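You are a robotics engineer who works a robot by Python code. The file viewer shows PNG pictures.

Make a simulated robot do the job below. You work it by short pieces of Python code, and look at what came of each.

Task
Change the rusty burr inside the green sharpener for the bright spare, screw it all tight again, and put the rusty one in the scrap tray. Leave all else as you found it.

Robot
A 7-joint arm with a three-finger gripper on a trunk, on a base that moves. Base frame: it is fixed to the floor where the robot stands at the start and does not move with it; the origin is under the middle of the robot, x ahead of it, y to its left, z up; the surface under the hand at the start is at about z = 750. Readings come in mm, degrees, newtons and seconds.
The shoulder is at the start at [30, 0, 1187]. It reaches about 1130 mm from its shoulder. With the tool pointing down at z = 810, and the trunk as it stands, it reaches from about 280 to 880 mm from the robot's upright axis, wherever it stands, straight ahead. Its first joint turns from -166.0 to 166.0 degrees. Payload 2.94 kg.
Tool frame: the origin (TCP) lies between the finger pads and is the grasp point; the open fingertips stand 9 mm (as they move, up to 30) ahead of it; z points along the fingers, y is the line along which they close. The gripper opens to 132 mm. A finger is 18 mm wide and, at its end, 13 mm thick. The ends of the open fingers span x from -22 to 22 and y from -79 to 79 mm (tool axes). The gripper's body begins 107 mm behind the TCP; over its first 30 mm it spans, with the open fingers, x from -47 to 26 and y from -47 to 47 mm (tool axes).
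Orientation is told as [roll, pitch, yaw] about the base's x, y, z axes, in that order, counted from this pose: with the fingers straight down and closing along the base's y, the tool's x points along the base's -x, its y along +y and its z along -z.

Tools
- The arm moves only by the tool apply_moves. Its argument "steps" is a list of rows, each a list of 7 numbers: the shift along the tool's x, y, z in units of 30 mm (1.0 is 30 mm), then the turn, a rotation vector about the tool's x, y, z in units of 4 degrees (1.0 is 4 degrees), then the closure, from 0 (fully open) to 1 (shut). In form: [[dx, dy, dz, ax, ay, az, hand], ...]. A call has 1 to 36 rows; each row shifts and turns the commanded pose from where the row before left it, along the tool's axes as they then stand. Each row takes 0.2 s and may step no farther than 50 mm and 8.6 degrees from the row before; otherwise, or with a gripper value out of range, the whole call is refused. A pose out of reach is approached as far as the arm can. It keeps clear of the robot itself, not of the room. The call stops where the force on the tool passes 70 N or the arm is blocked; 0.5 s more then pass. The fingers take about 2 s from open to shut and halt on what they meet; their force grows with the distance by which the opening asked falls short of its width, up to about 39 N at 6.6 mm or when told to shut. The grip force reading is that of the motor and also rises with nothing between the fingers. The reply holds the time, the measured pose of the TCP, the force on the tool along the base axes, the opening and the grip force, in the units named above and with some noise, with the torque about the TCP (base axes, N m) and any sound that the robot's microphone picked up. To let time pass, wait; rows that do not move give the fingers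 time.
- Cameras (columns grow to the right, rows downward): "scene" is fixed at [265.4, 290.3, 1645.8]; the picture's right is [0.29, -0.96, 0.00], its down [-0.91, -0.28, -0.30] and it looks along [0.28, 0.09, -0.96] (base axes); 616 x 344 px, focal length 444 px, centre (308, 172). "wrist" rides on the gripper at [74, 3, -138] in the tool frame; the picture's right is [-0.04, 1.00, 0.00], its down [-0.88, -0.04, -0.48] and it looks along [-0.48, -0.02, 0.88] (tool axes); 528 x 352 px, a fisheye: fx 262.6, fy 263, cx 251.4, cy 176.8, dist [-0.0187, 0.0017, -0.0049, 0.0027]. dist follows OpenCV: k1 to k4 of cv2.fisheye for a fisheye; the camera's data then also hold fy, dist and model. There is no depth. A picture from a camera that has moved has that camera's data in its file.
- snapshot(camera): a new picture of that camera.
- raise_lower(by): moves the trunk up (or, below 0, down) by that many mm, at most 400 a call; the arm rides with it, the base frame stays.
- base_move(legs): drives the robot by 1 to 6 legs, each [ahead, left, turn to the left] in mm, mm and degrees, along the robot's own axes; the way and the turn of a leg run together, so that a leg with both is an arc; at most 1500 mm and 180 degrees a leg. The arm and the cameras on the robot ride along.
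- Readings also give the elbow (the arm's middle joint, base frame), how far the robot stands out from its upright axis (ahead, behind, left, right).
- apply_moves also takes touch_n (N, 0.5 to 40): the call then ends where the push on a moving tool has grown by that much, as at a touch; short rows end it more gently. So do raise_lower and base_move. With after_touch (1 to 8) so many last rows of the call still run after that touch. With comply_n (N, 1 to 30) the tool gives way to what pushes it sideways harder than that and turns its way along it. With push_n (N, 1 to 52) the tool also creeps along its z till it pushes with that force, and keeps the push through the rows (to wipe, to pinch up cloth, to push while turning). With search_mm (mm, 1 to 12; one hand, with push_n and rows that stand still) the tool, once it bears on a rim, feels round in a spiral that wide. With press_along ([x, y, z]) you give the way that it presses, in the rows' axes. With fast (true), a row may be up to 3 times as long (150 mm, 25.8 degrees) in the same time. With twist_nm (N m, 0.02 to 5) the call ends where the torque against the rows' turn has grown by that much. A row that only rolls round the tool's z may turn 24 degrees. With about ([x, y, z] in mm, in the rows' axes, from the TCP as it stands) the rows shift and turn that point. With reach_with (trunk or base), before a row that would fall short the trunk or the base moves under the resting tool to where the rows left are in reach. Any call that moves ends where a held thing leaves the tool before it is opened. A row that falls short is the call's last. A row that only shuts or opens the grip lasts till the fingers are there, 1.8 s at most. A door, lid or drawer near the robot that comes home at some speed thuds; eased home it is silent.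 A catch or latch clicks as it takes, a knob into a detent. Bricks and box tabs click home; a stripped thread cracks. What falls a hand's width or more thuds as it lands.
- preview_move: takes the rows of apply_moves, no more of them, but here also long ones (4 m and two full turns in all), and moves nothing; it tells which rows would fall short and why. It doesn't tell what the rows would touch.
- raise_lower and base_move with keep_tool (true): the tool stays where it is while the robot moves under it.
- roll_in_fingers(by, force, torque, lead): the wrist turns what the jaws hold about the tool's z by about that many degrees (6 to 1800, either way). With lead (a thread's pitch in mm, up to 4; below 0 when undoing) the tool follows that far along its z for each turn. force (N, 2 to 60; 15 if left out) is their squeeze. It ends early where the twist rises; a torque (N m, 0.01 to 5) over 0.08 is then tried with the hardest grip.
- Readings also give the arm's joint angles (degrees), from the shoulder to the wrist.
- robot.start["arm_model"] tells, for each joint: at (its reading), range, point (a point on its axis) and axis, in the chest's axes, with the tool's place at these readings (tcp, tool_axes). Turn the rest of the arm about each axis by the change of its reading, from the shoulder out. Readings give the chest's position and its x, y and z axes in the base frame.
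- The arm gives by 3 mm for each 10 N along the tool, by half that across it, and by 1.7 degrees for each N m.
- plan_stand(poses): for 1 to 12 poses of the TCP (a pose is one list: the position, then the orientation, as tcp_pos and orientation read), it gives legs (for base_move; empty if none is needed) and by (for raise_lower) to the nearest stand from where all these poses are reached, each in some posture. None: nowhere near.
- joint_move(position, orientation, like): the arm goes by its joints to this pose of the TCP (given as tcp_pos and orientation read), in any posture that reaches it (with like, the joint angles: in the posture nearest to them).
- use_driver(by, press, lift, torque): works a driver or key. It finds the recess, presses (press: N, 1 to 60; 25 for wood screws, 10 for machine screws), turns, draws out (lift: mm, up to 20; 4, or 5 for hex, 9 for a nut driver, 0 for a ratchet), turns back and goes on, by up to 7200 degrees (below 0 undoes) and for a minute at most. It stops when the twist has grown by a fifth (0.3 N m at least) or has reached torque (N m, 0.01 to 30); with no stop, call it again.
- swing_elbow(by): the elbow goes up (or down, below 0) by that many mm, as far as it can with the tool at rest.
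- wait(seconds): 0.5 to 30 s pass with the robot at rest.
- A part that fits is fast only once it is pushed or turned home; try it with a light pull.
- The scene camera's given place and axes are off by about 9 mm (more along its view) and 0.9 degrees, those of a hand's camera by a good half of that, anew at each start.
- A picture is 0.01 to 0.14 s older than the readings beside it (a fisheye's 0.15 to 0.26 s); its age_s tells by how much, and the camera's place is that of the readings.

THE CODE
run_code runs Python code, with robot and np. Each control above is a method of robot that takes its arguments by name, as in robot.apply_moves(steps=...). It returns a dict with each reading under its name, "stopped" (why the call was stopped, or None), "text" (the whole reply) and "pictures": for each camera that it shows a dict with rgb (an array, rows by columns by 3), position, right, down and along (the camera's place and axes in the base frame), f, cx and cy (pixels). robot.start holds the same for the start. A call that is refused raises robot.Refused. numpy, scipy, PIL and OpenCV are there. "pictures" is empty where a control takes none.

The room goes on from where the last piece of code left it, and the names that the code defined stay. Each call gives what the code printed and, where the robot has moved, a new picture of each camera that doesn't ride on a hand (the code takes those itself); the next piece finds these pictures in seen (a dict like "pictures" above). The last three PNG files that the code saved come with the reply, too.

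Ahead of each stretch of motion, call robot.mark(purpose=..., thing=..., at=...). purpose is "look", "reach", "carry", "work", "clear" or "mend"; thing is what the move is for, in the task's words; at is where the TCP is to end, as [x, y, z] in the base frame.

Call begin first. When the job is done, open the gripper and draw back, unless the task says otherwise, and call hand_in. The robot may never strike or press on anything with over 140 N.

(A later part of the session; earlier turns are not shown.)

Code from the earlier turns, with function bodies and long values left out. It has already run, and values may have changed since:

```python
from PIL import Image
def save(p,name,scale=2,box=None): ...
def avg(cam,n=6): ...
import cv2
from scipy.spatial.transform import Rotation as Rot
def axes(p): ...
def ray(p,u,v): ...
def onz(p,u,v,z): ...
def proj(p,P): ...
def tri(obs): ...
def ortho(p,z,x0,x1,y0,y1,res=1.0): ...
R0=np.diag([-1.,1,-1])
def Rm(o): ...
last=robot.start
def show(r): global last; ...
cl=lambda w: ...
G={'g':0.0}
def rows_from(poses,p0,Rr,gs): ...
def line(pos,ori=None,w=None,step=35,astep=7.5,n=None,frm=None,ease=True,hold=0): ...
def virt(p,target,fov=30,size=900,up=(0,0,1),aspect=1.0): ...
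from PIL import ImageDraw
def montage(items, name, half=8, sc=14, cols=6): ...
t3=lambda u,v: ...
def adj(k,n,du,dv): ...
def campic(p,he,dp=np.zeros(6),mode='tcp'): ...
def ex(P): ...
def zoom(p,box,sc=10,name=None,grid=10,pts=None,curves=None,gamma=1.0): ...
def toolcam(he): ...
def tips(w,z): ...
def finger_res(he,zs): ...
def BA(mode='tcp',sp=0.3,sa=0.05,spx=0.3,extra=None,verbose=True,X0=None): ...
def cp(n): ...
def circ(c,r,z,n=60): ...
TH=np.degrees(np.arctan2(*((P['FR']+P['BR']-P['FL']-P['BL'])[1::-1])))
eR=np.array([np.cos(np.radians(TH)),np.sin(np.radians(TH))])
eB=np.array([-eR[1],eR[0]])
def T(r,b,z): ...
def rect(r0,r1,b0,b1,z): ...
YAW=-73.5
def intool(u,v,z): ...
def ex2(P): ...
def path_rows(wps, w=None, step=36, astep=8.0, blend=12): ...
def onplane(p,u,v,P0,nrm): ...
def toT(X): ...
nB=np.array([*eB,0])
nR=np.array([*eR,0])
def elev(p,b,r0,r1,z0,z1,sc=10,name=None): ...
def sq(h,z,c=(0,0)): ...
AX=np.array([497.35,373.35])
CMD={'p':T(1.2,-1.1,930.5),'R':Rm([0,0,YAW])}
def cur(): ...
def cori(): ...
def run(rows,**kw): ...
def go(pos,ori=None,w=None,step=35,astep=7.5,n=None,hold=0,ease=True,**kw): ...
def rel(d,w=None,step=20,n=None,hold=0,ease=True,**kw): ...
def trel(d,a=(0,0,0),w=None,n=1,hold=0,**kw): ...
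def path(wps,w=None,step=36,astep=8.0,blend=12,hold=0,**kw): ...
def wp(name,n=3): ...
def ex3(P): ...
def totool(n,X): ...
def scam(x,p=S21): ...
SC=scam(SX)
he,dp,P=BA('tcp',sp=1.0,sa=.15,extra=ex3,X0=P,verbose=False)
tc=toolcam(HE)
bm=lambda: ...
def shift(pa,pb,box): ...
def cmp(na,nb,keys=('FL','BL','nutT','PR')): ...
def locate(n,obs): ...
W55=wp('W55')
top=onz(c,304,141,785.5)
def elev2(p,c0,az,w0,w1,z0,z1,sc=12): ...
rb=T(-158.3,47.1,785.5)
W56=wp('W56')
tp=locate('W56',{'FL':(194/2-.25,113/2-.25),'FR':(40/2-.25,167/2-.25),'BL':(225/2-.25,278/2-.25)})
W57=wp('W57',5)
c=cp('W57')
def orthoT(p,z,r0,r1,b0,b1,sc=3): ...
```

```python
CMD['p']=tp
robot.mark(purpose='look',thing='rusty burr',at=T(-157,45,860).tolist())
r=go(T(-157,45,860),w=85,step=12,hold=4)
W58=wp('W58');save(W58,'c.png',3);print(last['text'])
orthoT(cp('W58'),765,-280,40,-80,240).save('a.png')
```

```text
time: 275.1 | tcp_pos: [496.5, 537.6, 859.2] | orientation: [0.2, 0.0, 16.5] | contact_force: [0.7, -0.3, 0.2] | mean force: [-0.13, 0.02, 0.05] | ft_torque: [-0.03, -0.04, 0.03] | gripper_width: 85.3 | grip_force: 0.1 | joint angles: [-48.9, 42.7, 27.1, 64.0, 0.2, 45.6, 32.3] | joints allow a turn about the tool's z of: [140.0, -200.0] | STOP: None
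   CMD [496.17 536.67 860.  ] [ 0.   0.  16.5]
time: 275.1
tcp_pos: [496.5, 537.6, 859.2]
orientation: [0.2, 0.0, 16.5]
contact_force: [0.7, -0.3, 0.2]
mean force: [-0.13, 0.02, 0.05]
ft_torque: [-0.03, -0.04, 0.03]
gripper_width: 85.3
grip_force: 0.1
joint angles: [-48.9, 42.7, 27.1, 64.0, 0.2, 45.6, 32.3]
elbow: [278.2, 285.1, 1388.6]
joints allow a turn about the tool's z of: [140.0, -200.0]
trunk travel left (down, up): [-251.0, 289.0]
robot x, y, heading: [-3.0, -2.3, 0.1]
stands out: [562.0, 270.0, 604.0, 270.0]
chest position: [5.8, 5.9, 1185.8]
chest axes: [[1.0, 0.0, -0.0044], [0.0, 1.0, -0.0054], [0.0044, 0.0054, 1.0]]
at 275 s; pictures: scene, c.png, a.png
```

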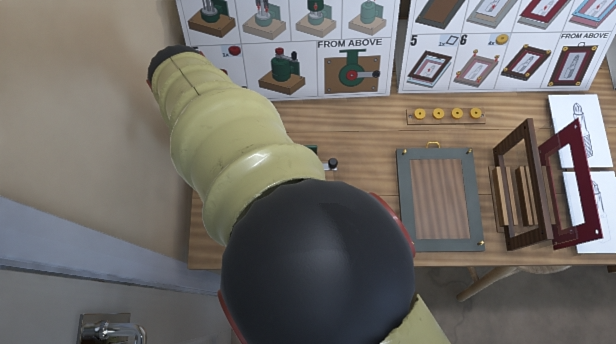

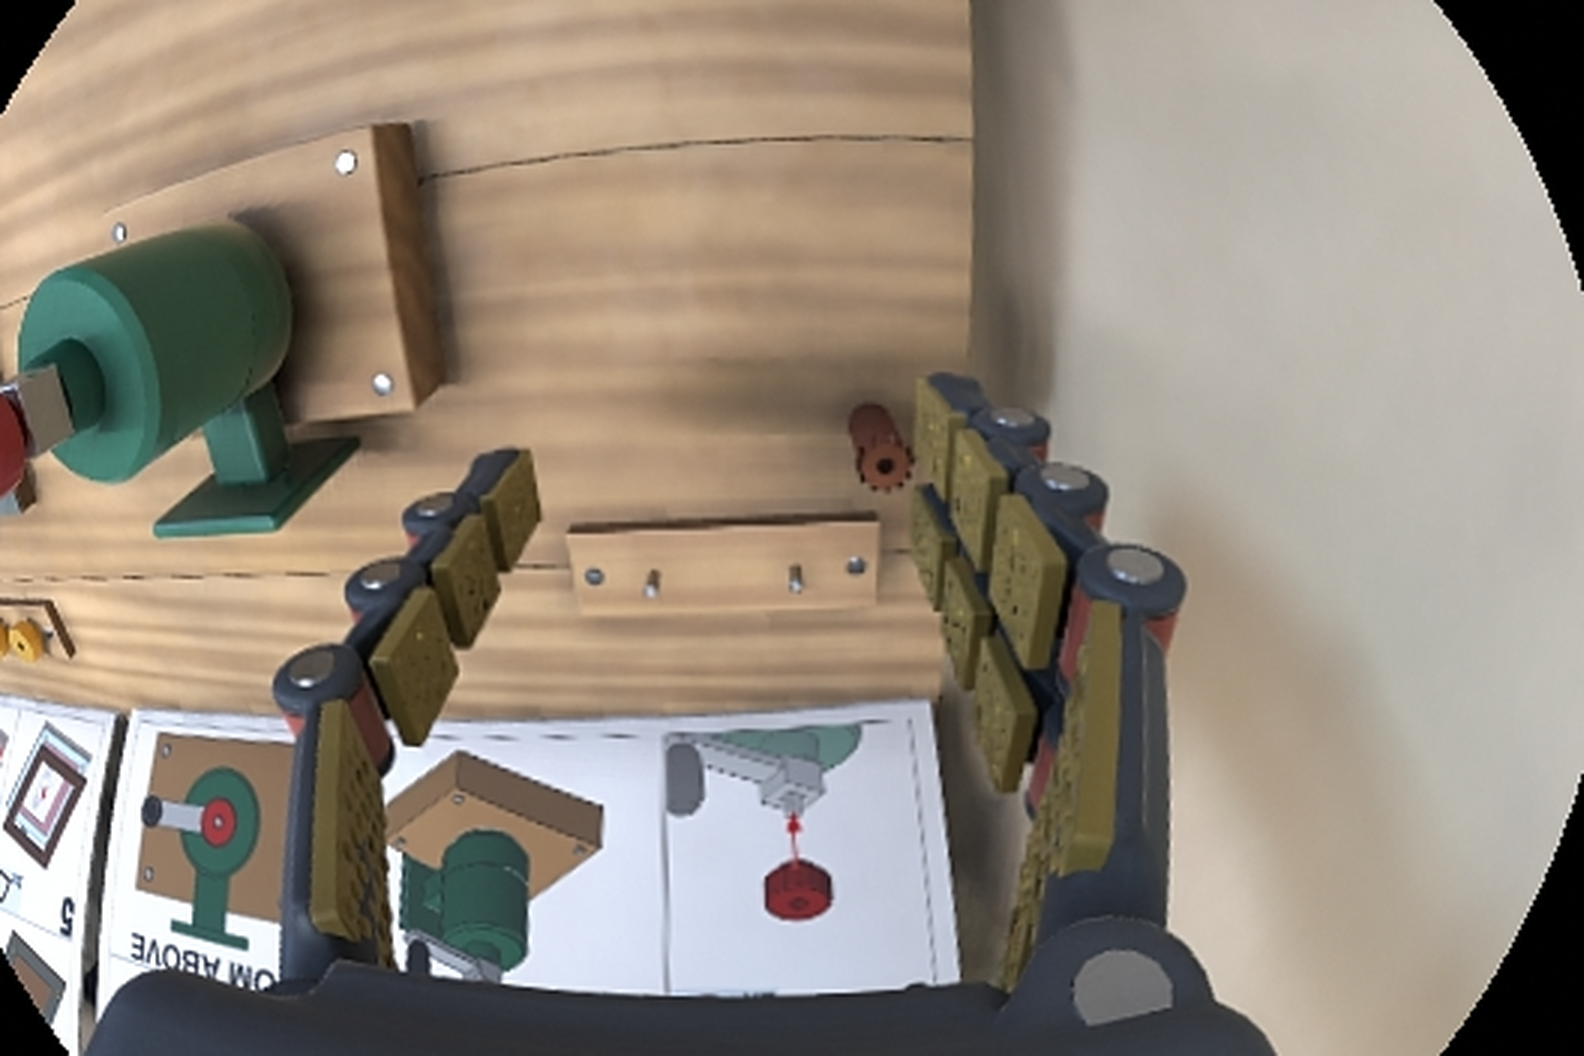

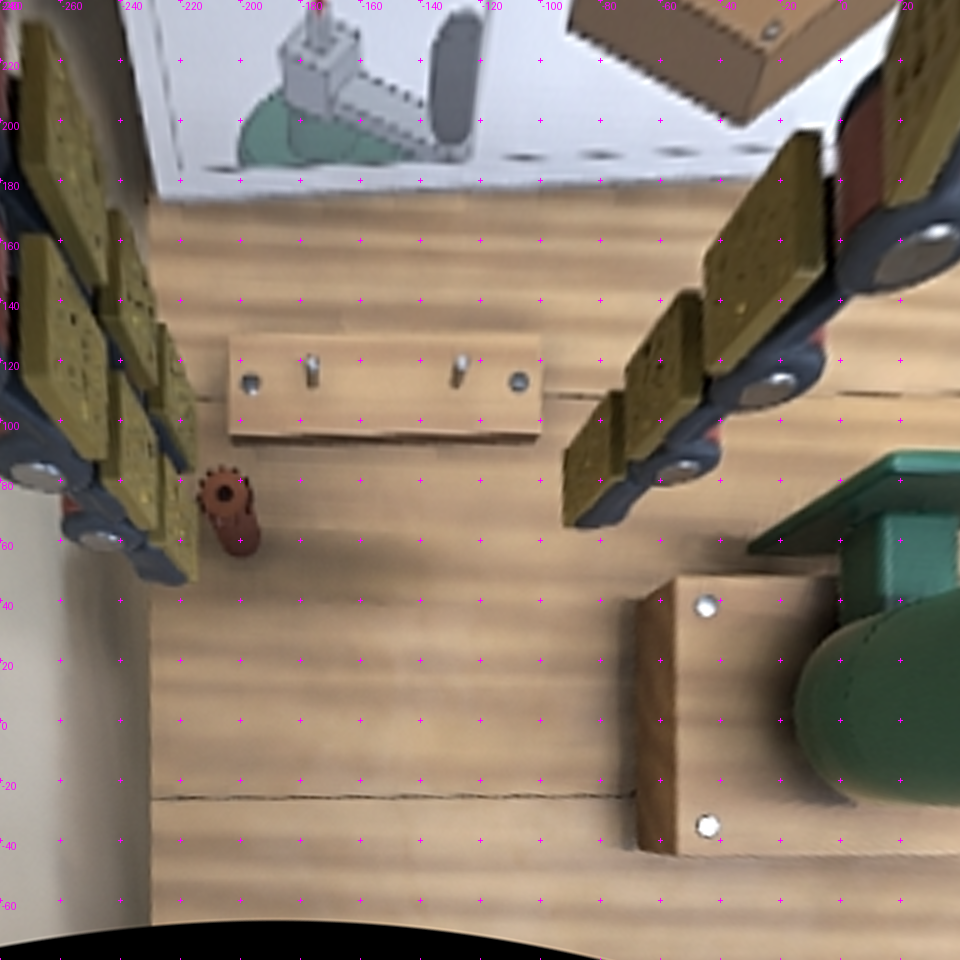

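```python
tp=locate('W58',{'FL':t3(346,162),'FR':t3(120,233),'BL':t3(383,384),'PR':t3(594,577),'PL':t3(856,566)});CMD['p']=tp
c=cp('W58');rb=onz(c,*t3(885.5,466),785.5);print(toT(rb),toT(onz(c,*t3(870,424),750)))
A=np.zeros((2,2));b=np.zeros(2)
for p,uv in[(SC,(0,195)),(SC,(100,231)),(cp('W7'),t3(1300,835)),(cp('W6'),t3(200,962)),(cp('W50'),(418/2,600/2))]:
    d=ray(p,*uv)[:2];d/=np.linalg.norm(d);M=np.eye(2)-np.outer(d,d);A+=M;b+=M@p['position'][:2];print(toT(p['position']),d@eR,d@eB)
print('casing edge',toT(np.r_[np.linalg.solve(A,b),0]))
print('door foot',[toT(onz(SC,u,v,0)) for u,v in[(233,300),(232,340)]])
def oriT(yaw,lean):  # lean>0: hand's body leans toward +r (away from the wall)
    R=Rot.from_rotvec(np.radians(lean)*nB).as_matrix()@Rm([0,0,yaw]);return Rot.from_matrix(R@R0.T).as_euler('xyz',degrees=True)
def hull(w):
    pts=[[x,y,z] for x in(-24,24) for y in(-w/2-25,w/2+25) for z in(-60,8)]+[[x,y,30] for x in(-22,22) for y in(-w/2-13,w/2+13)]+[[x,y,z] for x in(-47,26) for y in(-55,55) for z in(-107,-160)]+[[x,y,z] for x in(55,98) for y in(-8,30) for z in(-122,-165)]+[[45*np.cos(a),45*np.sin(a),z] for a in np.arange(8)*np.pi/4 for z in(-170,-310)]
    return np.array(pts,float)
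def sweep(rows,w):
    p,R=cur();out=[]
    for s in rows:
        p=p+R@np.array(s[:3])*30; R=R@Rot.from_rotvec(np.radians(np.array(s[3:6])*4)).as_matrix();H=p+hull(w)@R.T;out.append((round(((H[:,:2]-AX)@eR).min()),round(H[:,2].min())))
    return out
OG=oriT(YAW,27);RG=Rm(OG);print(OG,RG[:,2]@nR)
gp=np.r_[rb[:2],779]-RG[:,2]*19-RG[:,1]*0.6; pre=gp-RG[:,2]*45
wps=[(T(-155,55,852),oriT(-25,20)),(pre,OG)]
g0=G['g'];rows=path_rows(wps,w=44);print(toT(gp),toT(pre),sweep(rows,60),sweep(path_rows(wps+[(gp,OG)]),44)[-1]);print(robot.preview_move(steps=path_rows(wps+[(gp,OG)]))['text'])
```

```text
W58 dp [ 0.14 -0.84  1.53  0.02 -0.02 -0.1 ] true T [-156.95   45.48  860.73] cmd T [-157.   45.  860.] cost 2.7
[-201.23   66.91  785.5 ] [-201.44   67.49  750.  ]
[  15.99 -244.72 1642.9 ] -0.9438388648875523 0.33040610939838344
[  15.99 -244.72 1642.9 ] -0.9439785259177529 0.33000688266481126
[ -15.66 -161.94  930.77] -0.9989476372830615 0.045865215213593616
[  21.43   69.15 1063.37] -0.7916275568021625 -0.611003937230718
[  60.87   42.79 1074.07] -0.8537195333712959 -0.5207330970279275
casing edge [-258.15 -149.5     0.  ]
door foot [array([-267.72, -218.41,    0.  ]), array([-265.37, -351.94,    0.  ])]
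[  0.05  27.   -73.49] -0.45399049973954697
[-192.6    66.31  795.93] [-172.17   66.31  836.02] [(-213, 828), (-215, 824), (-216, 820), (-216, 816), (-215, 812), (-212, 809), (-211, 806), (-211, 804), (-211, 802), (-210, 801), (-208, 800), (-207, 799), (-205, 799)] (-226, 759)
every row is in reach
at 275 s; pictures: scene
```

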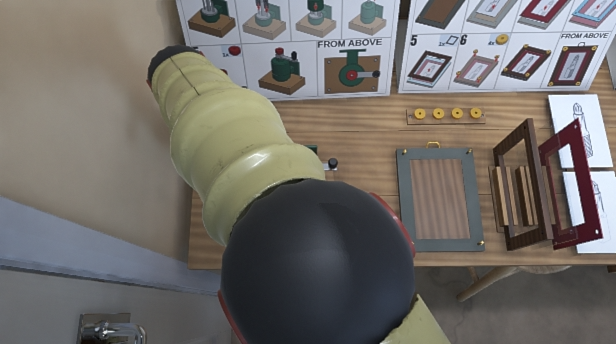

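```python
OG=oriT(YAW,25);RG=Rm(OG)
gp=np.r_[rb[:2],779]-RG[:,2]*17-RG[:,1]*0.6; pre=gp-RG[:,2]*42
robot.mark(purpose='reach',thing='rusty burr',at=gp.tolist())
r=path([(T(-155,55,852),oriT(-25,19)),(pre,OG)],w=42,hold=2)
W59=wp('W59');save(W59,'c.png',3);c=cp('W59')
zoom(W59,(195,95,295,195),9,'a.png',curves=[proj(c,circ(rb,7.8,785.5)),proj(c,circ(rb,6.7,750))])
pr={k:proj(c,P[k]) for k in ('PL','PR','FL','BL')}
montage([(k,W59,*pr[k]) for k in pr],'b.png',half=10,cols=4)
```

```text
time: 278.2 | tcp_pos: [511.9, 562.8, 832.1] | orientation: [0.0, 25.3, -73.5] | contact_force: [0.4, 0.8, -0.2] | mean force: [-0.03, 0.34, -0.47] | ft_torque: [0.02, -0.02, 0.0] | gripper_width: 41.4 | grip_force: 0.0 | joint angles: [-41.3, 44.6, 28.3, 67.7, 42.1, 35.3, 80.7] | joints allow a turn about the tool's z of: [90.0, -260.0] | STOP: None
   CMD [511.17 561.19 832.47] [  0.04  25.   -73.49]
at 278 s; pictures: scene, c.png, a.png, b.png
```

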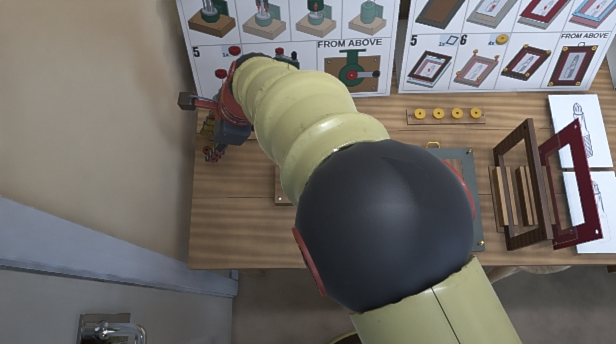

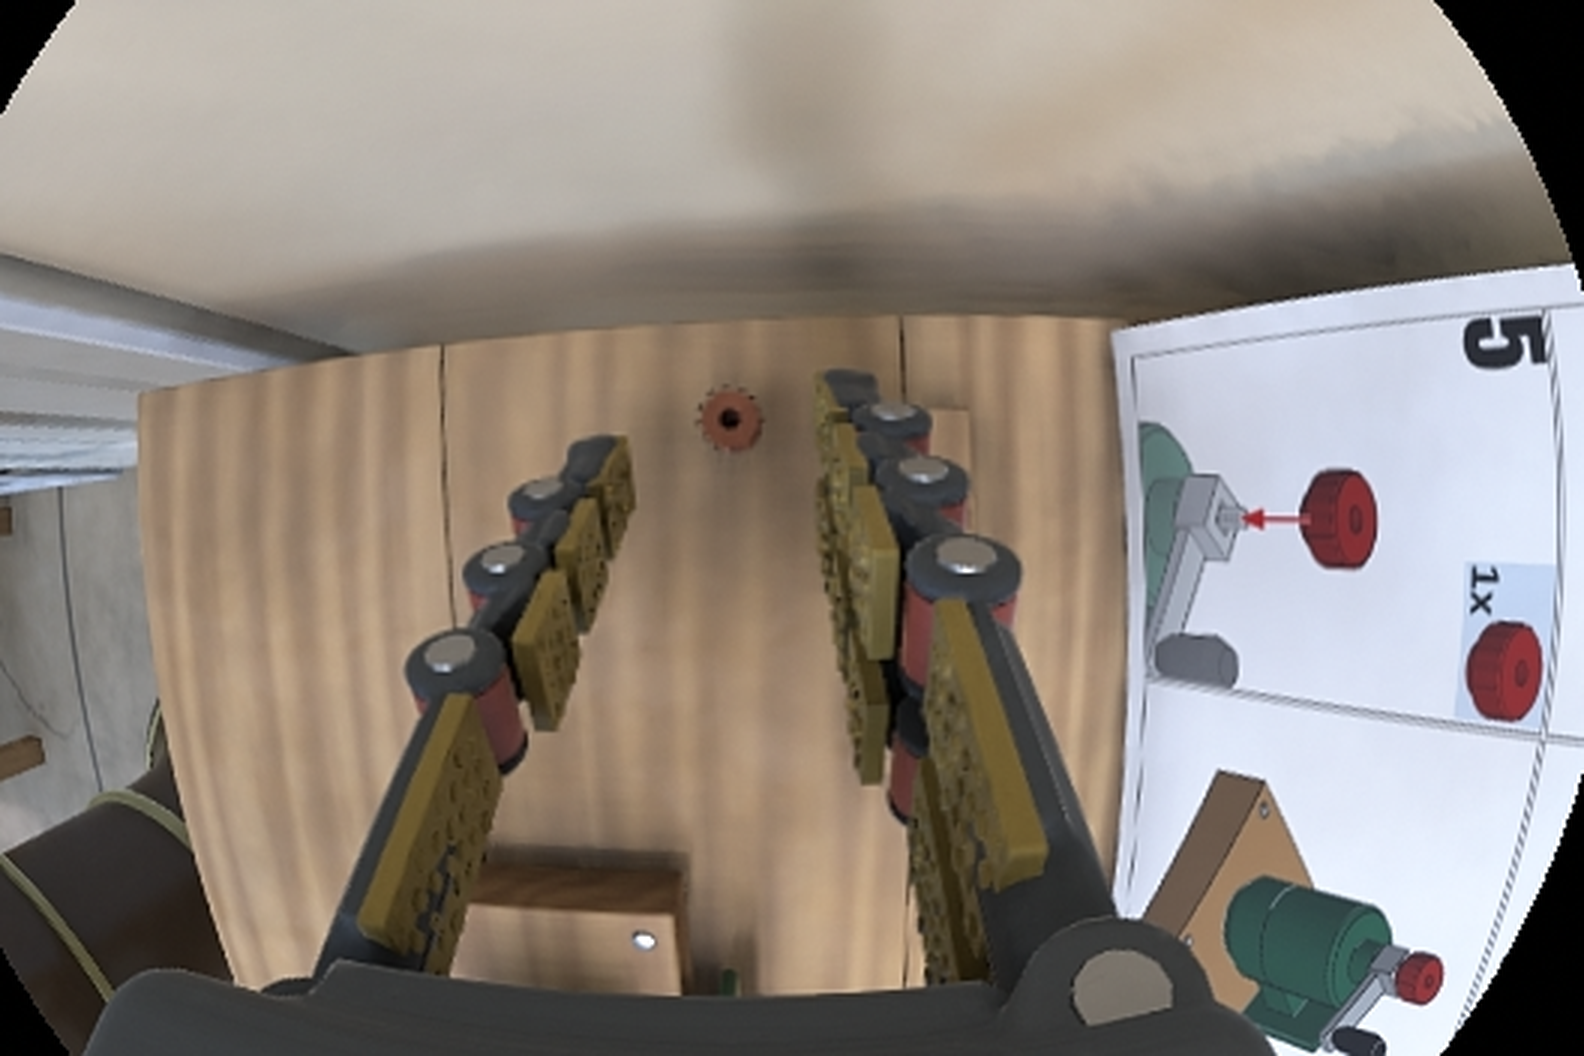

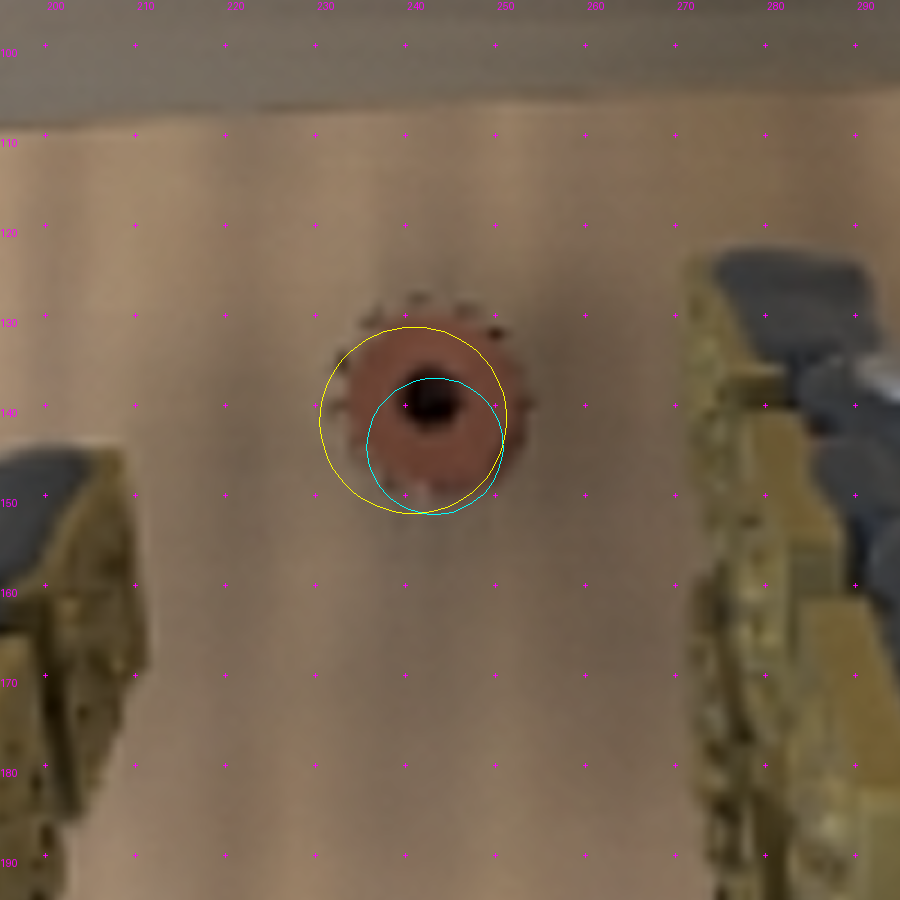

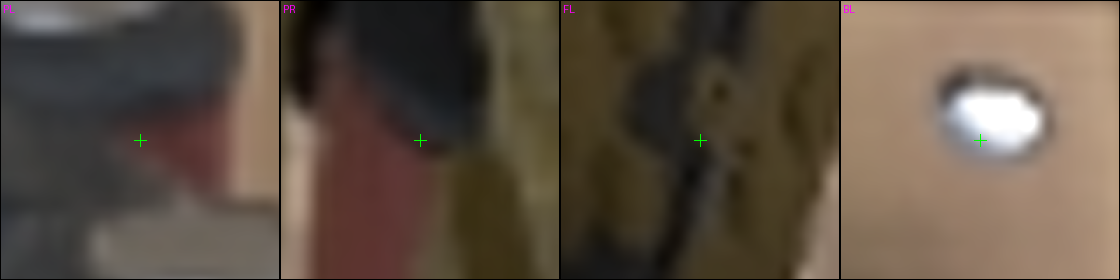

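```python
q=onz(c,242.9,139.2,785.5);t=totool('W59',np.r_[q[:2],779]);print(t)
r=trel([t[0],t[1]-0.6,t[2]-17],w=32,n=5,hold=1)
W60=wp('W60');c=cp('W60')
zoom(W60,(195,110,295,210),9,'a.png',pts=[proj(tc,[2.75,.6,11.1])])
```

```text
[ 0.26  1.05 58.86]
time: 279.6 | tcp_pos: [506.8, 579.7, 794.4] | orientation: [-0.1, 25.3, -73.5] | contact_force: [0.1, -0.1, -0.1] | ft_torque: [0.0, 0.0, -0.02] | gripper_width: 31.8 | grip_force: 0.0 | joint angles: [-42.7, 49.5, 28.0, 64.1, 43.1, 33.9, 80.7] | joints allow a turn about the tool's z of: [90.0, -270.0] | STOP: None
   CMD [506.54 578.51 794.65] [  0.04  25.   -73.49]
at 280 s; pictures: scene, a.png
```

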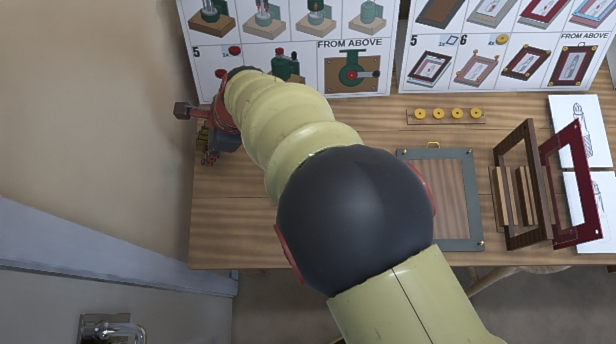

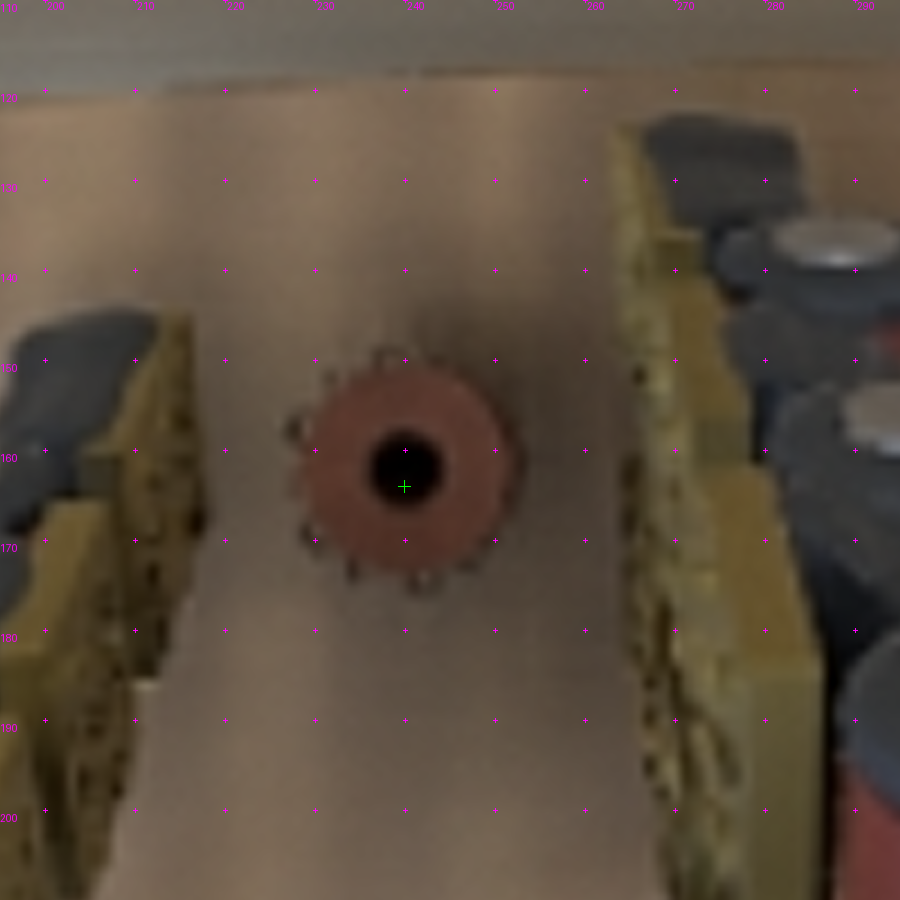

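```python
G['g']=1.0;g=1.0
r=trel([0.6,0,0.5],hold=5)
robot.mark(purpose='carry',thing='rusty burr, to the scrap tray',at=T(-160,50,900).tolist())
r=path([(CMD['p']+[0,0,25],OG),(T(-160,50,900),OG)],step=28)
W61=wp('W61');zoom(W61,(195,110,295,210),9,'a.png',pts=[proj(tc,[2.75,.6,11.1])])
```

```text
time: 281.7 | tcp_pos: [504.7, 581.8, 793.2] | orientation: [0.6, 25.0, -73.4] | contact_force: [-0.8, 0.4, 0.2] | mean force: [0.48, -0.18, -0.08] | ft_torque: [0.01, -0.01, 0.0] | gripper_width: 14.8 | grip_force: 39.1 | joint angles: [-43.0, 49.3, 28.2, 64.3, 43.3, 33.4, 80.6] | joints allow a turn about the tool's z of: [90.0, -270.0] | STOP: None
   CMD [506.33 579.24 794.45] [  0.04  25.   -73.49]
time: 283.4 | tcp_pos: [499.9, 542.4, 899.0] | orientation: [0.6, 25.0, -73.4] | contact_force: [0.1, 0.1, -0.4] | ft_torque: [-0.01, 0.0, 0.03] | gripper_width: 14.8 | grip_force: 38.8 | joint angles: [-40.8, 35.9, 28.1, 74.5, 39.9, 36.7, 82.6] | joints allow a turn about the tool's z of: [90.0, -260.0] | STOP: None
   CMD [500.12 540.96 900.  ] [  0.04  25.   -73.49]
at 283 s; pictures: scene, a.png
```

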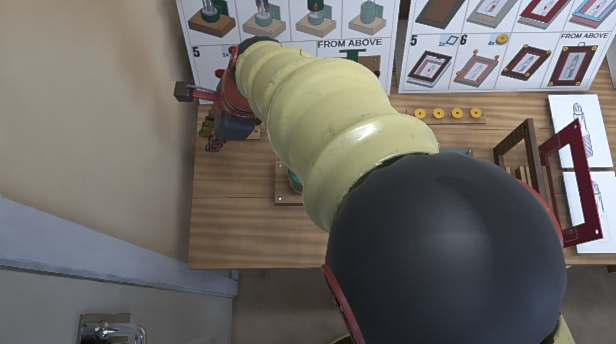

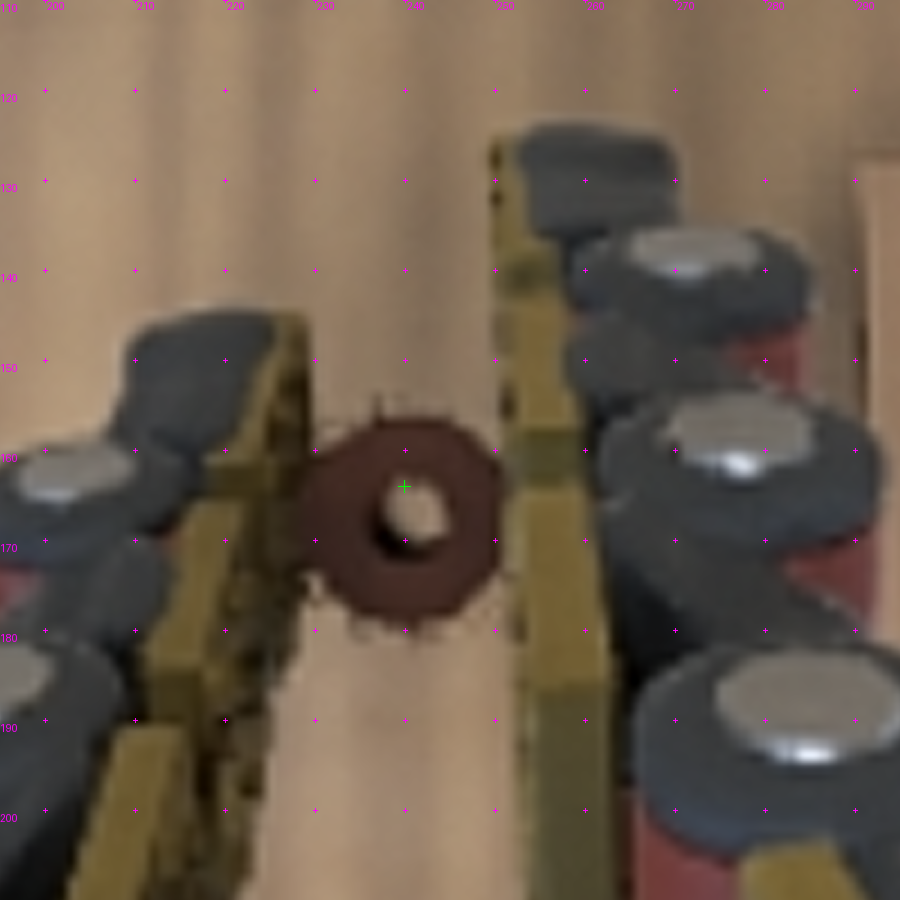

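```python
OL=[0,-35,-100]
wps=[(T(-100,10,1030),oriT(YAW,15)),([400,60,1120],OL)]
rows=path_rows(wps,step=42,blend=25);print(len(rows),sweep(rows,15)[:8]);pv=robot.preview_move(steps=rows);print(pv['text'])
if 'every row' in pv['text']:
    robot.mark(purpose='look',thing='scrap tray',at=[400,60,1120])
    r=run(rows+[[0]*6+[g]]*2)
    W62=wp('W62',6);Image.fromarray(W62['rgb']).rotate(180).resize((1584,1056),Image.LANCZOS).save('a.png');print(last['text'])
```

```text
15 [(-193, 881), (-183, 918), (-174, 955), (-162, 989), (-141, 1004), (-117, 1014), (-91, 1024), (-67, 1031)]
every row is in reach
time: 287.0 | tcp_pos: [400.5, 57.5, 1115.8] | orientation: [0.1, -34.5, -99.8] | contact_force: [-0.1, -0.2, -1.0] | mean force: [0.29, -0.58, -0.78] | ft_torque: [-0.02, 0.0, 0.0] | gripper_width: 14.8 | grip_force: 38.8 | joint angles: [-27.4, -1.8, 24.9, 111.7, -28.7, 70.0, 143.2] | joints allow a turn about the tool's z of: [30.0, -310.0] | STOP: None
   CMD [ 400.   60. 1120.] [  -0.  -35. -100.]
time: 287.0
tcp_pos: [400.5, 57.5, 1115.8]
orientation: [0.1, -34.5, -99.8]
contact_force: [-0.1, -0.2, -1.0]
mean force: [0.29, -0.58, -0.78]
ft_torque: [-0.02, 0.0, 0.0]
gripper_width: 14.8
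grip_force: 38.8
joint angles: [-27.4, -1.8, 24.9, 111.7, -28.7, 70.0, 143.2]
elbow: [136.6, 57.1, 1598.7]
joints allow a turn about the tool's z of: [30.0, -310.0]
trunk travel left (down, up): [-251.0, 289.0]
robot x, y, heading: [-3.0, -2.3, 0.1]
stands out: [489.0, 270.0, 311.0, 270.0]
chest position: [3.7, 2.9, 1186.0]
chest axes: [[1.0, 0.0, -0.0032], [0.0, 1.0, -0.0022], [0.0032, 0.0022, 1.0]]
at 287 s; pictures: scene, a.png
```

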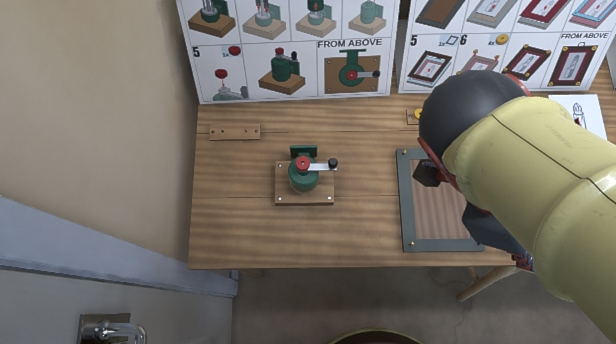

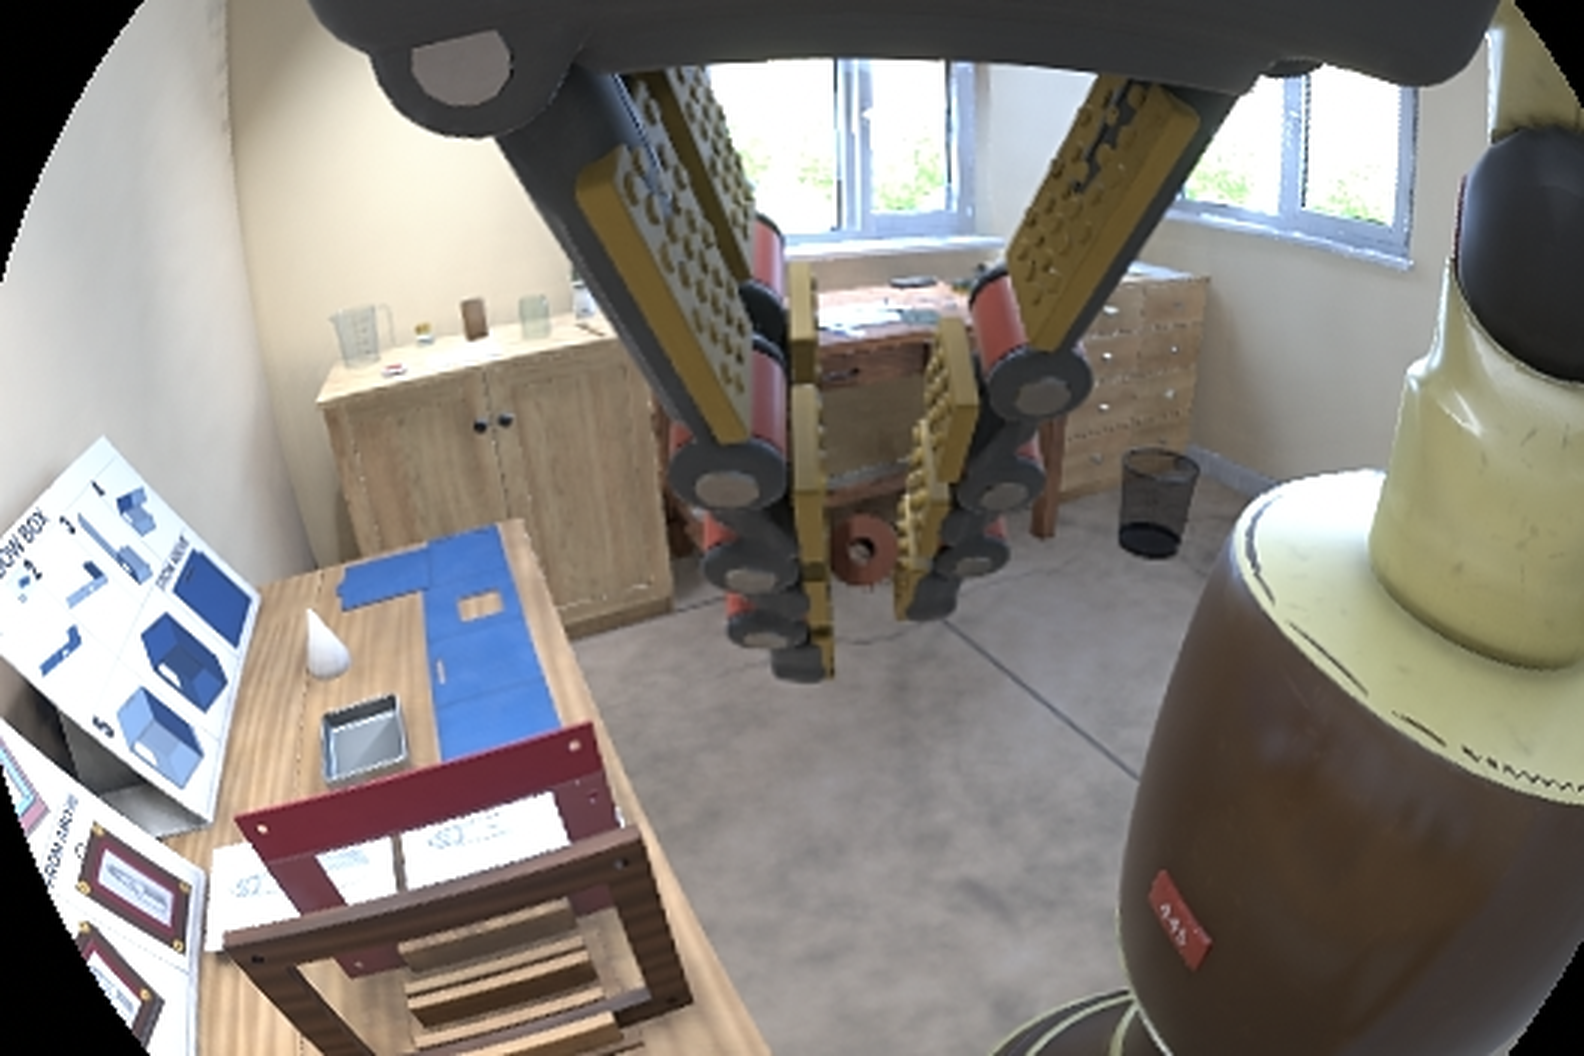

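```python
c=cp('W62');ro=lambda u,v:(527.5-u/3,351.5-v/3)
for uv in[(321,714),(397,694),(410,762),(323,790)]: q=onz(c,*ro(*uv),768);print(q,toT(q))
TR=onz(c,*ro(363,740),768);print(TR,toT(TR),np.hypot(TR[0]+3,TR[1]+2))
print('cone',toT(onz(c,*ro(328,662),750)))
print('mat top',tri([(c,*ro(235,816)),(SC,578.5,118)]),'frame top',tri([(c,*ro(224,935)),(SC,532,118.5)]))
Image.fromarray(virt(c,TR,35,1000)).save('a.png')
for o in([0,0,-73.5],[0,25,-73.5],[0,25,-30],[0,0,-30]): print(o,robot.plan_stand(poses=[[*TR[:2].tolist(),800,*o],[*TR[:2].tolist(),1000,*o]])['text'])
wps=[([*TR[:2],1060],[0,0,YAW]),([*TR[:2],800],[0,0,YAW])]
print(robot.preview_move(steps=path_rows(wps,step=45))['text'])
```

```text
[ 807.69 -358.41  768.  ] [789.61  91.02 768.  ]
[ 730.33 -381.28  768.  ] [789.71  10.35 768.  ]
[ 693.92 -285.11  768.  ] [687.17   2.59 768.  ]
[ 770.98 -255.05  768.  ] [680.1   85.01 768.  ]
[ 748.63 -317.34  768.  ] [733.54  45.97 768.  ] 815.0991638255412
cone [910.    96.81 750.  ]
mat top (array([700.77, -72.41, 920.68]), [array([ 0.5, -0.2]), array([0.3, 0.5])]) frame top (array([678.84,   4.94, 919.24]), [array([ 0.3, -0.2]), array([0.2, 0.3])])
[0, 0, -73.5] legs: [[75.0, -75.0, 0.0]]
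by: 0.0
[0, 25, -73.5] legs: [[150.0, -150.0, 0.0]]
by: 0.0
[0, 25, -30] legs: [[150.0, -300.0, 0.0]]
by: 0.0
[0, 0, -30] legs: [[75.0, -75.0, 0.0]]
by: 0.0
every row is in reach
at 287 s; pictures: scene, a.png
```

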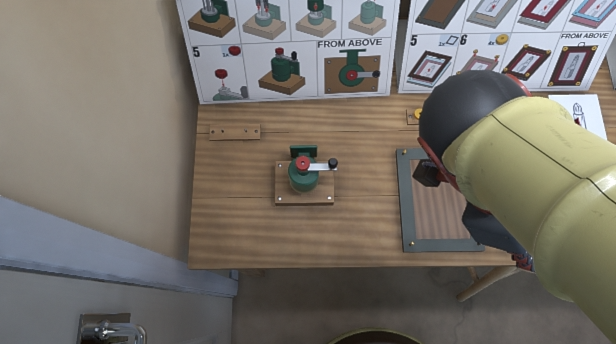

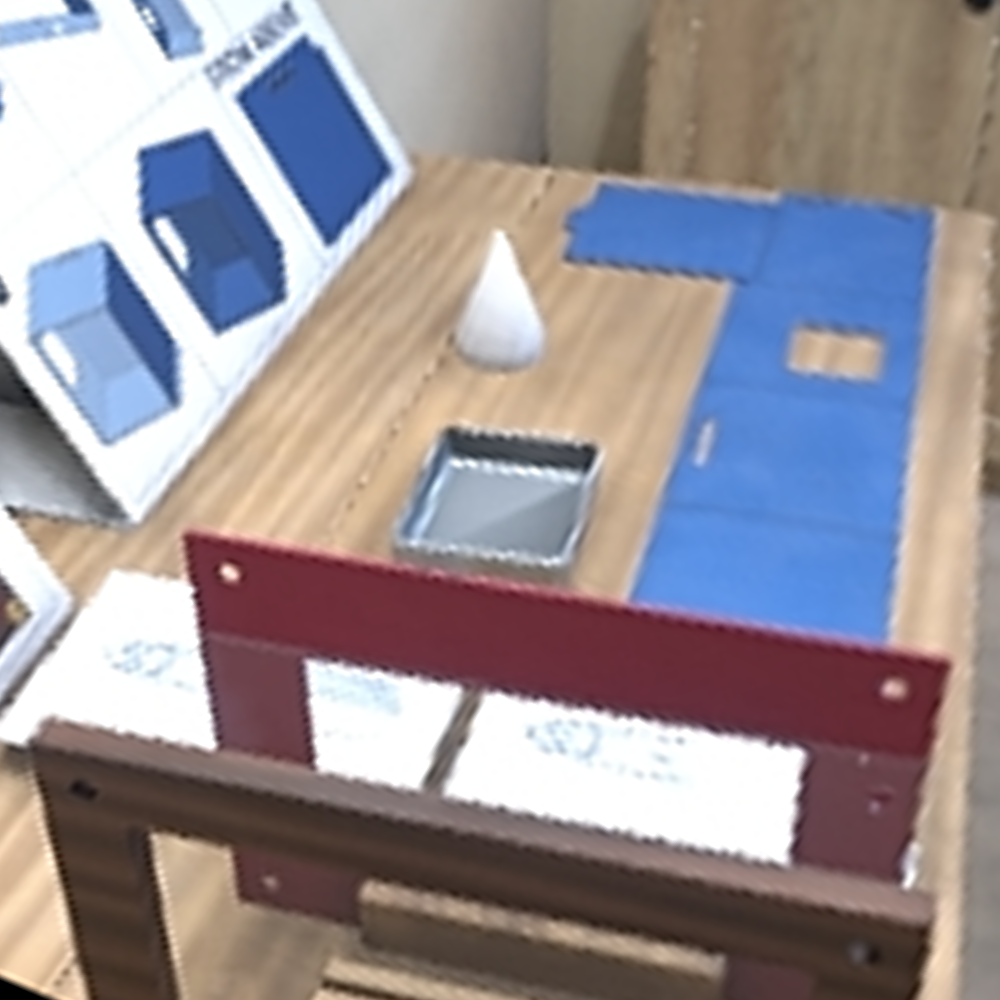

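```python
OT=[0,24,-125];RT=Rm(OT)
bt=np.array([0.8,0.6,11.1]);bb=bt+36*np.array([-np.sin(np.radians(24.5)),0,np.cos(np.radians(24.5))])
def tcp_for(z): return np.r_[TR[:2],z]-RT@bb
CMD['p']=np.array(last['tcp_pos'])
wps=[([680,-290,1010],[0,12,-120]),(tcp_for(815),OT)]
print(robot.preview_move(steps=path_rows(wps+[(tcp_for(745),OT)],step=42,blend=25))['text'])
rows=path_rows(wps,step=42,blend=25);print(sweep(rows,15));pv=robot.preview_move(steps=rows)
if 'every row' in pv['text']:
    robot.mark(purpose='carry',thing='rusty burr, into the scrap tray',at=tcp_for(752).tolist())
    r=run(rows+[[0]*6+[g]]*2)
    W63=wp('W63',4);save(W63,'a.png',3);orthoT(cp('W63'),768,640,840,-40,140,5).save('b.png')
```

```text
every row is in reach
[(106, 1074), (160, 1064), (214, 1055), (270, 1046), (322, 1037), (370, 1028), (418, 1020), (466, 1012), (516, 1003), (562, 992), (609, 982), (642, 957), (660, 919), (677, 881), (689, 844), (695, 824)]
time: 291.8 | tcp_pos: [746.0, -317.3, 860.5] | orientation: [-0.1, 24.4, -125.1] | contact_force: [-1.1, -0.1, 0.2] | mean force: [0.35, -0.12, -0.38] | ft_torque: [0.04, 0.03, 0.02] | gripper_width: 14.8 | grip_force: 38.5 | joint angles: [32.1, 56.6, 17.0, 54.5, 30.5, 54.5, 74.3] | joints allow a turn about the tool's z of: [90.0, -250.0] | STOP: None
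   CMD [ 745.31 -321.04  860.81] [   0.   24. -125.]
at 292 s; pictures: scene, a.png, b.png
```

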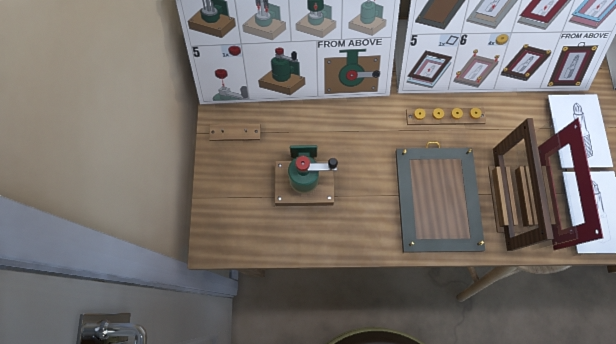

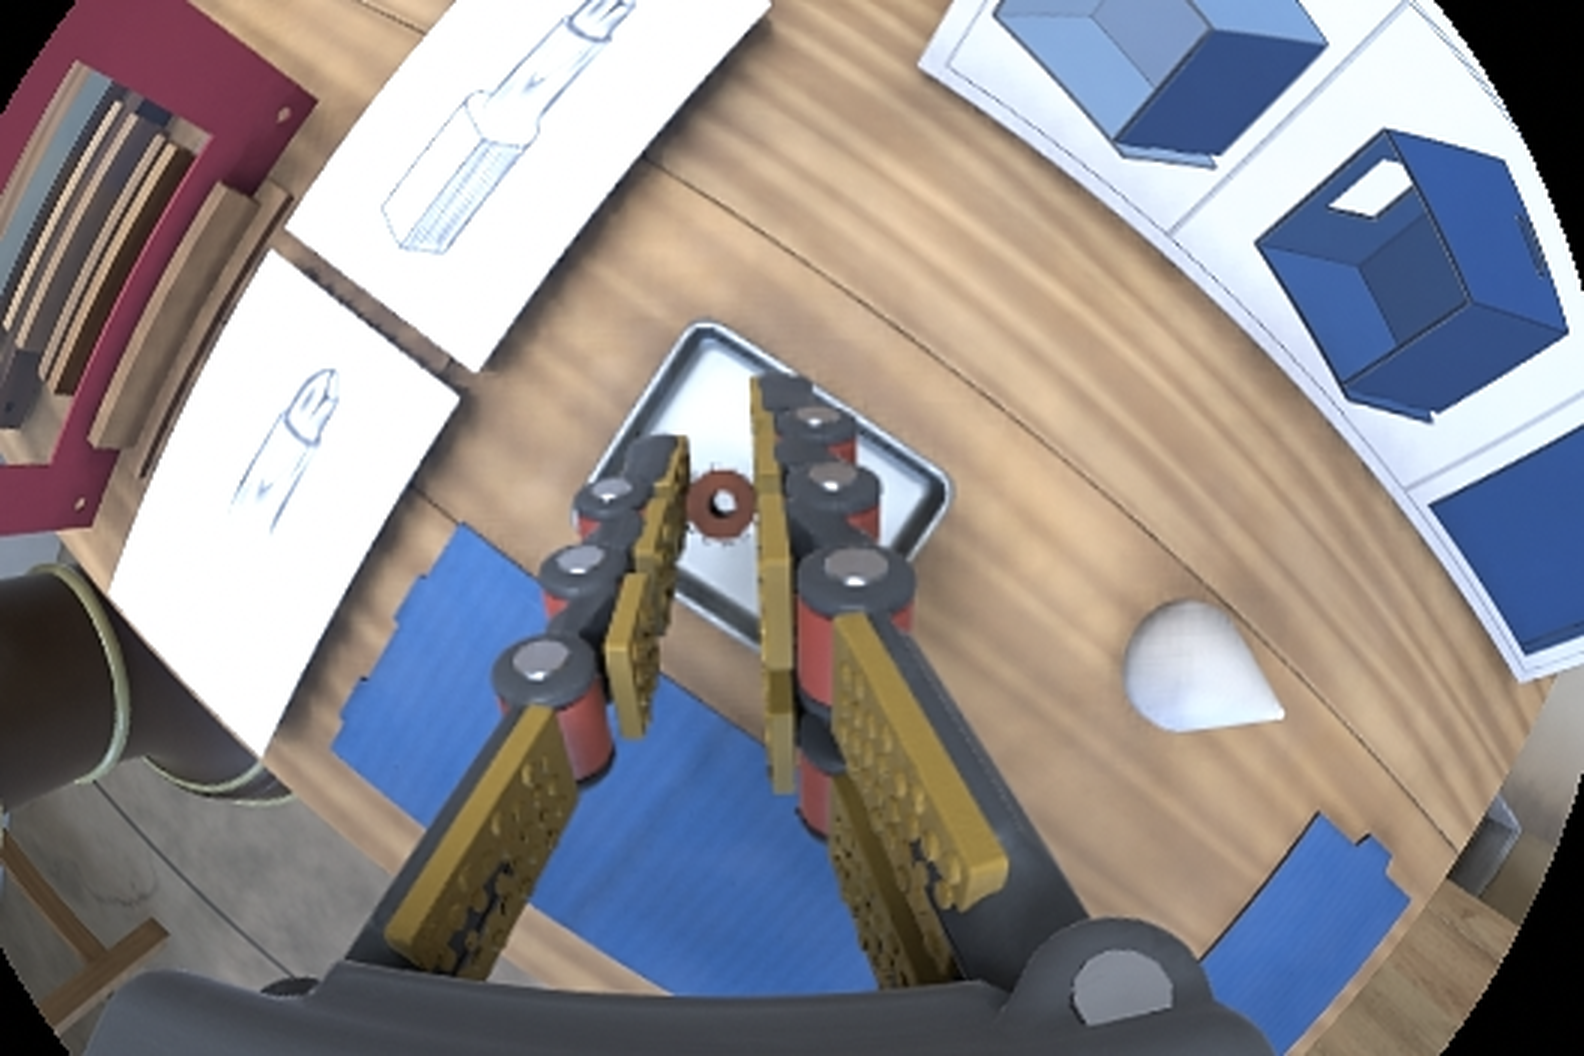

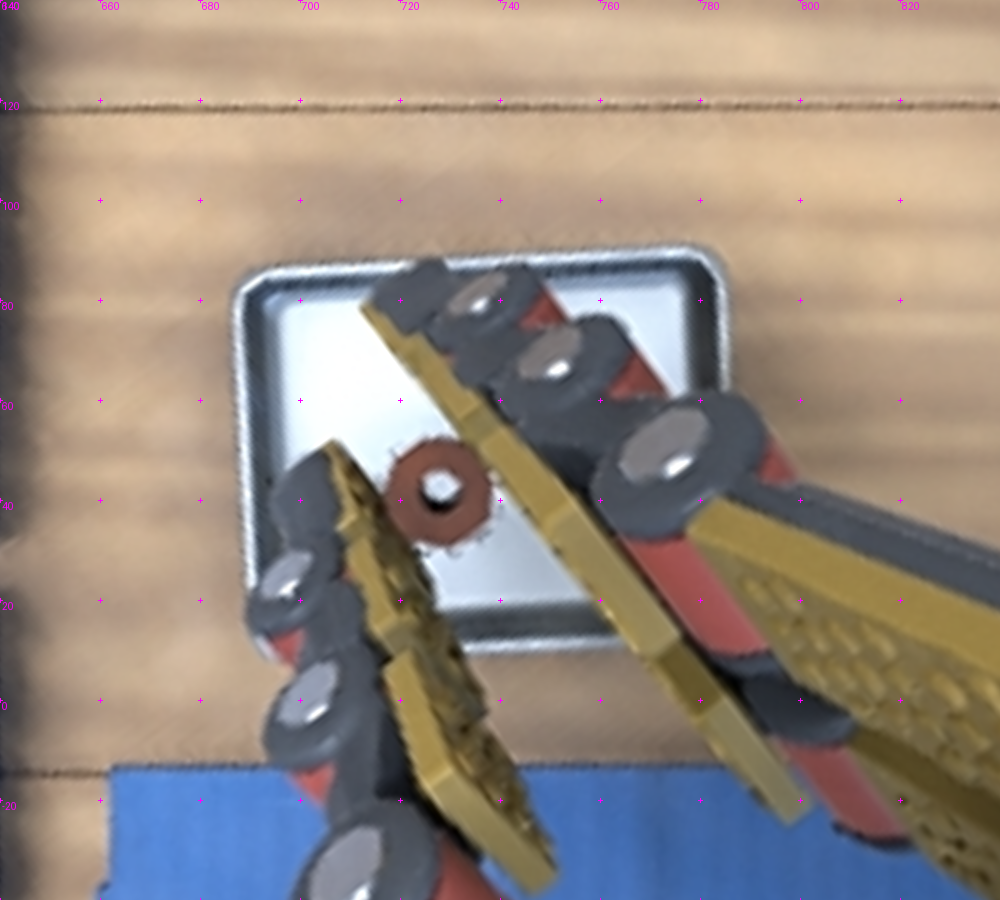

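```python
CMD['p']=np.array(last['tcp_pos']);TR=T(736,45,768)
r=go(tcp_for(768),step=16)
r=rel([0,0,-26],n=13,ease=False,touch_n=3)
W64=wp('W64');save(W64,'a.png',3);print(np.array(last['tcp_pos'])+RT@bb)
```

```text
time: 293.1 | tcp_pos: [743.9, -324.6, 812.5] | orientation: [-0.1, 24.4, -125.1] | contact_force: [-0.2, -0.3, -0.6] | ft_torque: [0.0, 0.0, 0.0] | gripper_width: 14.8 | grip_force: 39.0 | joint angles: [32.6, 61.2, 17.3, 51.8, 31.3, 52.9, 72.5] | joints allow a turn about the tool's z of: [100.0, -250.0] | STOP: None
   CMD [ 745.07 -323.67  813.81] [   0.   24. -125.]
time: 295.5 | tcp_pos: [744.7, -325.9, 797.2] | orientation: [-0.1, 24.4, -125.1] | contact_force: [-0.1, 0.2, 1.4] | ft_torque: [-0.02, -0.04, 0.02] | gripper_width: 14.8 | grip_force: 38.5 | joint angles: [32.7, 63.0, 17.1, 50.6, 31.5, 52.5, 72.1] | joints allow a turn about the tool's z of: [100.0, -250.0] | stopped in row 10: the force on the tool changed by as much as was asked; the commanded pose now lies on the row's line, as far along as the tool got | STOP: stopped in row 10: the force on the tool changed by as much as was asked; the commanded pose now lies on the row's line, as far along as the tool got
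   CMD [ 745.07 -323.67  797.2 ] [   0.   24. -125.]
[ 748.02 -322.2   751.39]
at 296 s; pictures: scene, a.png
```

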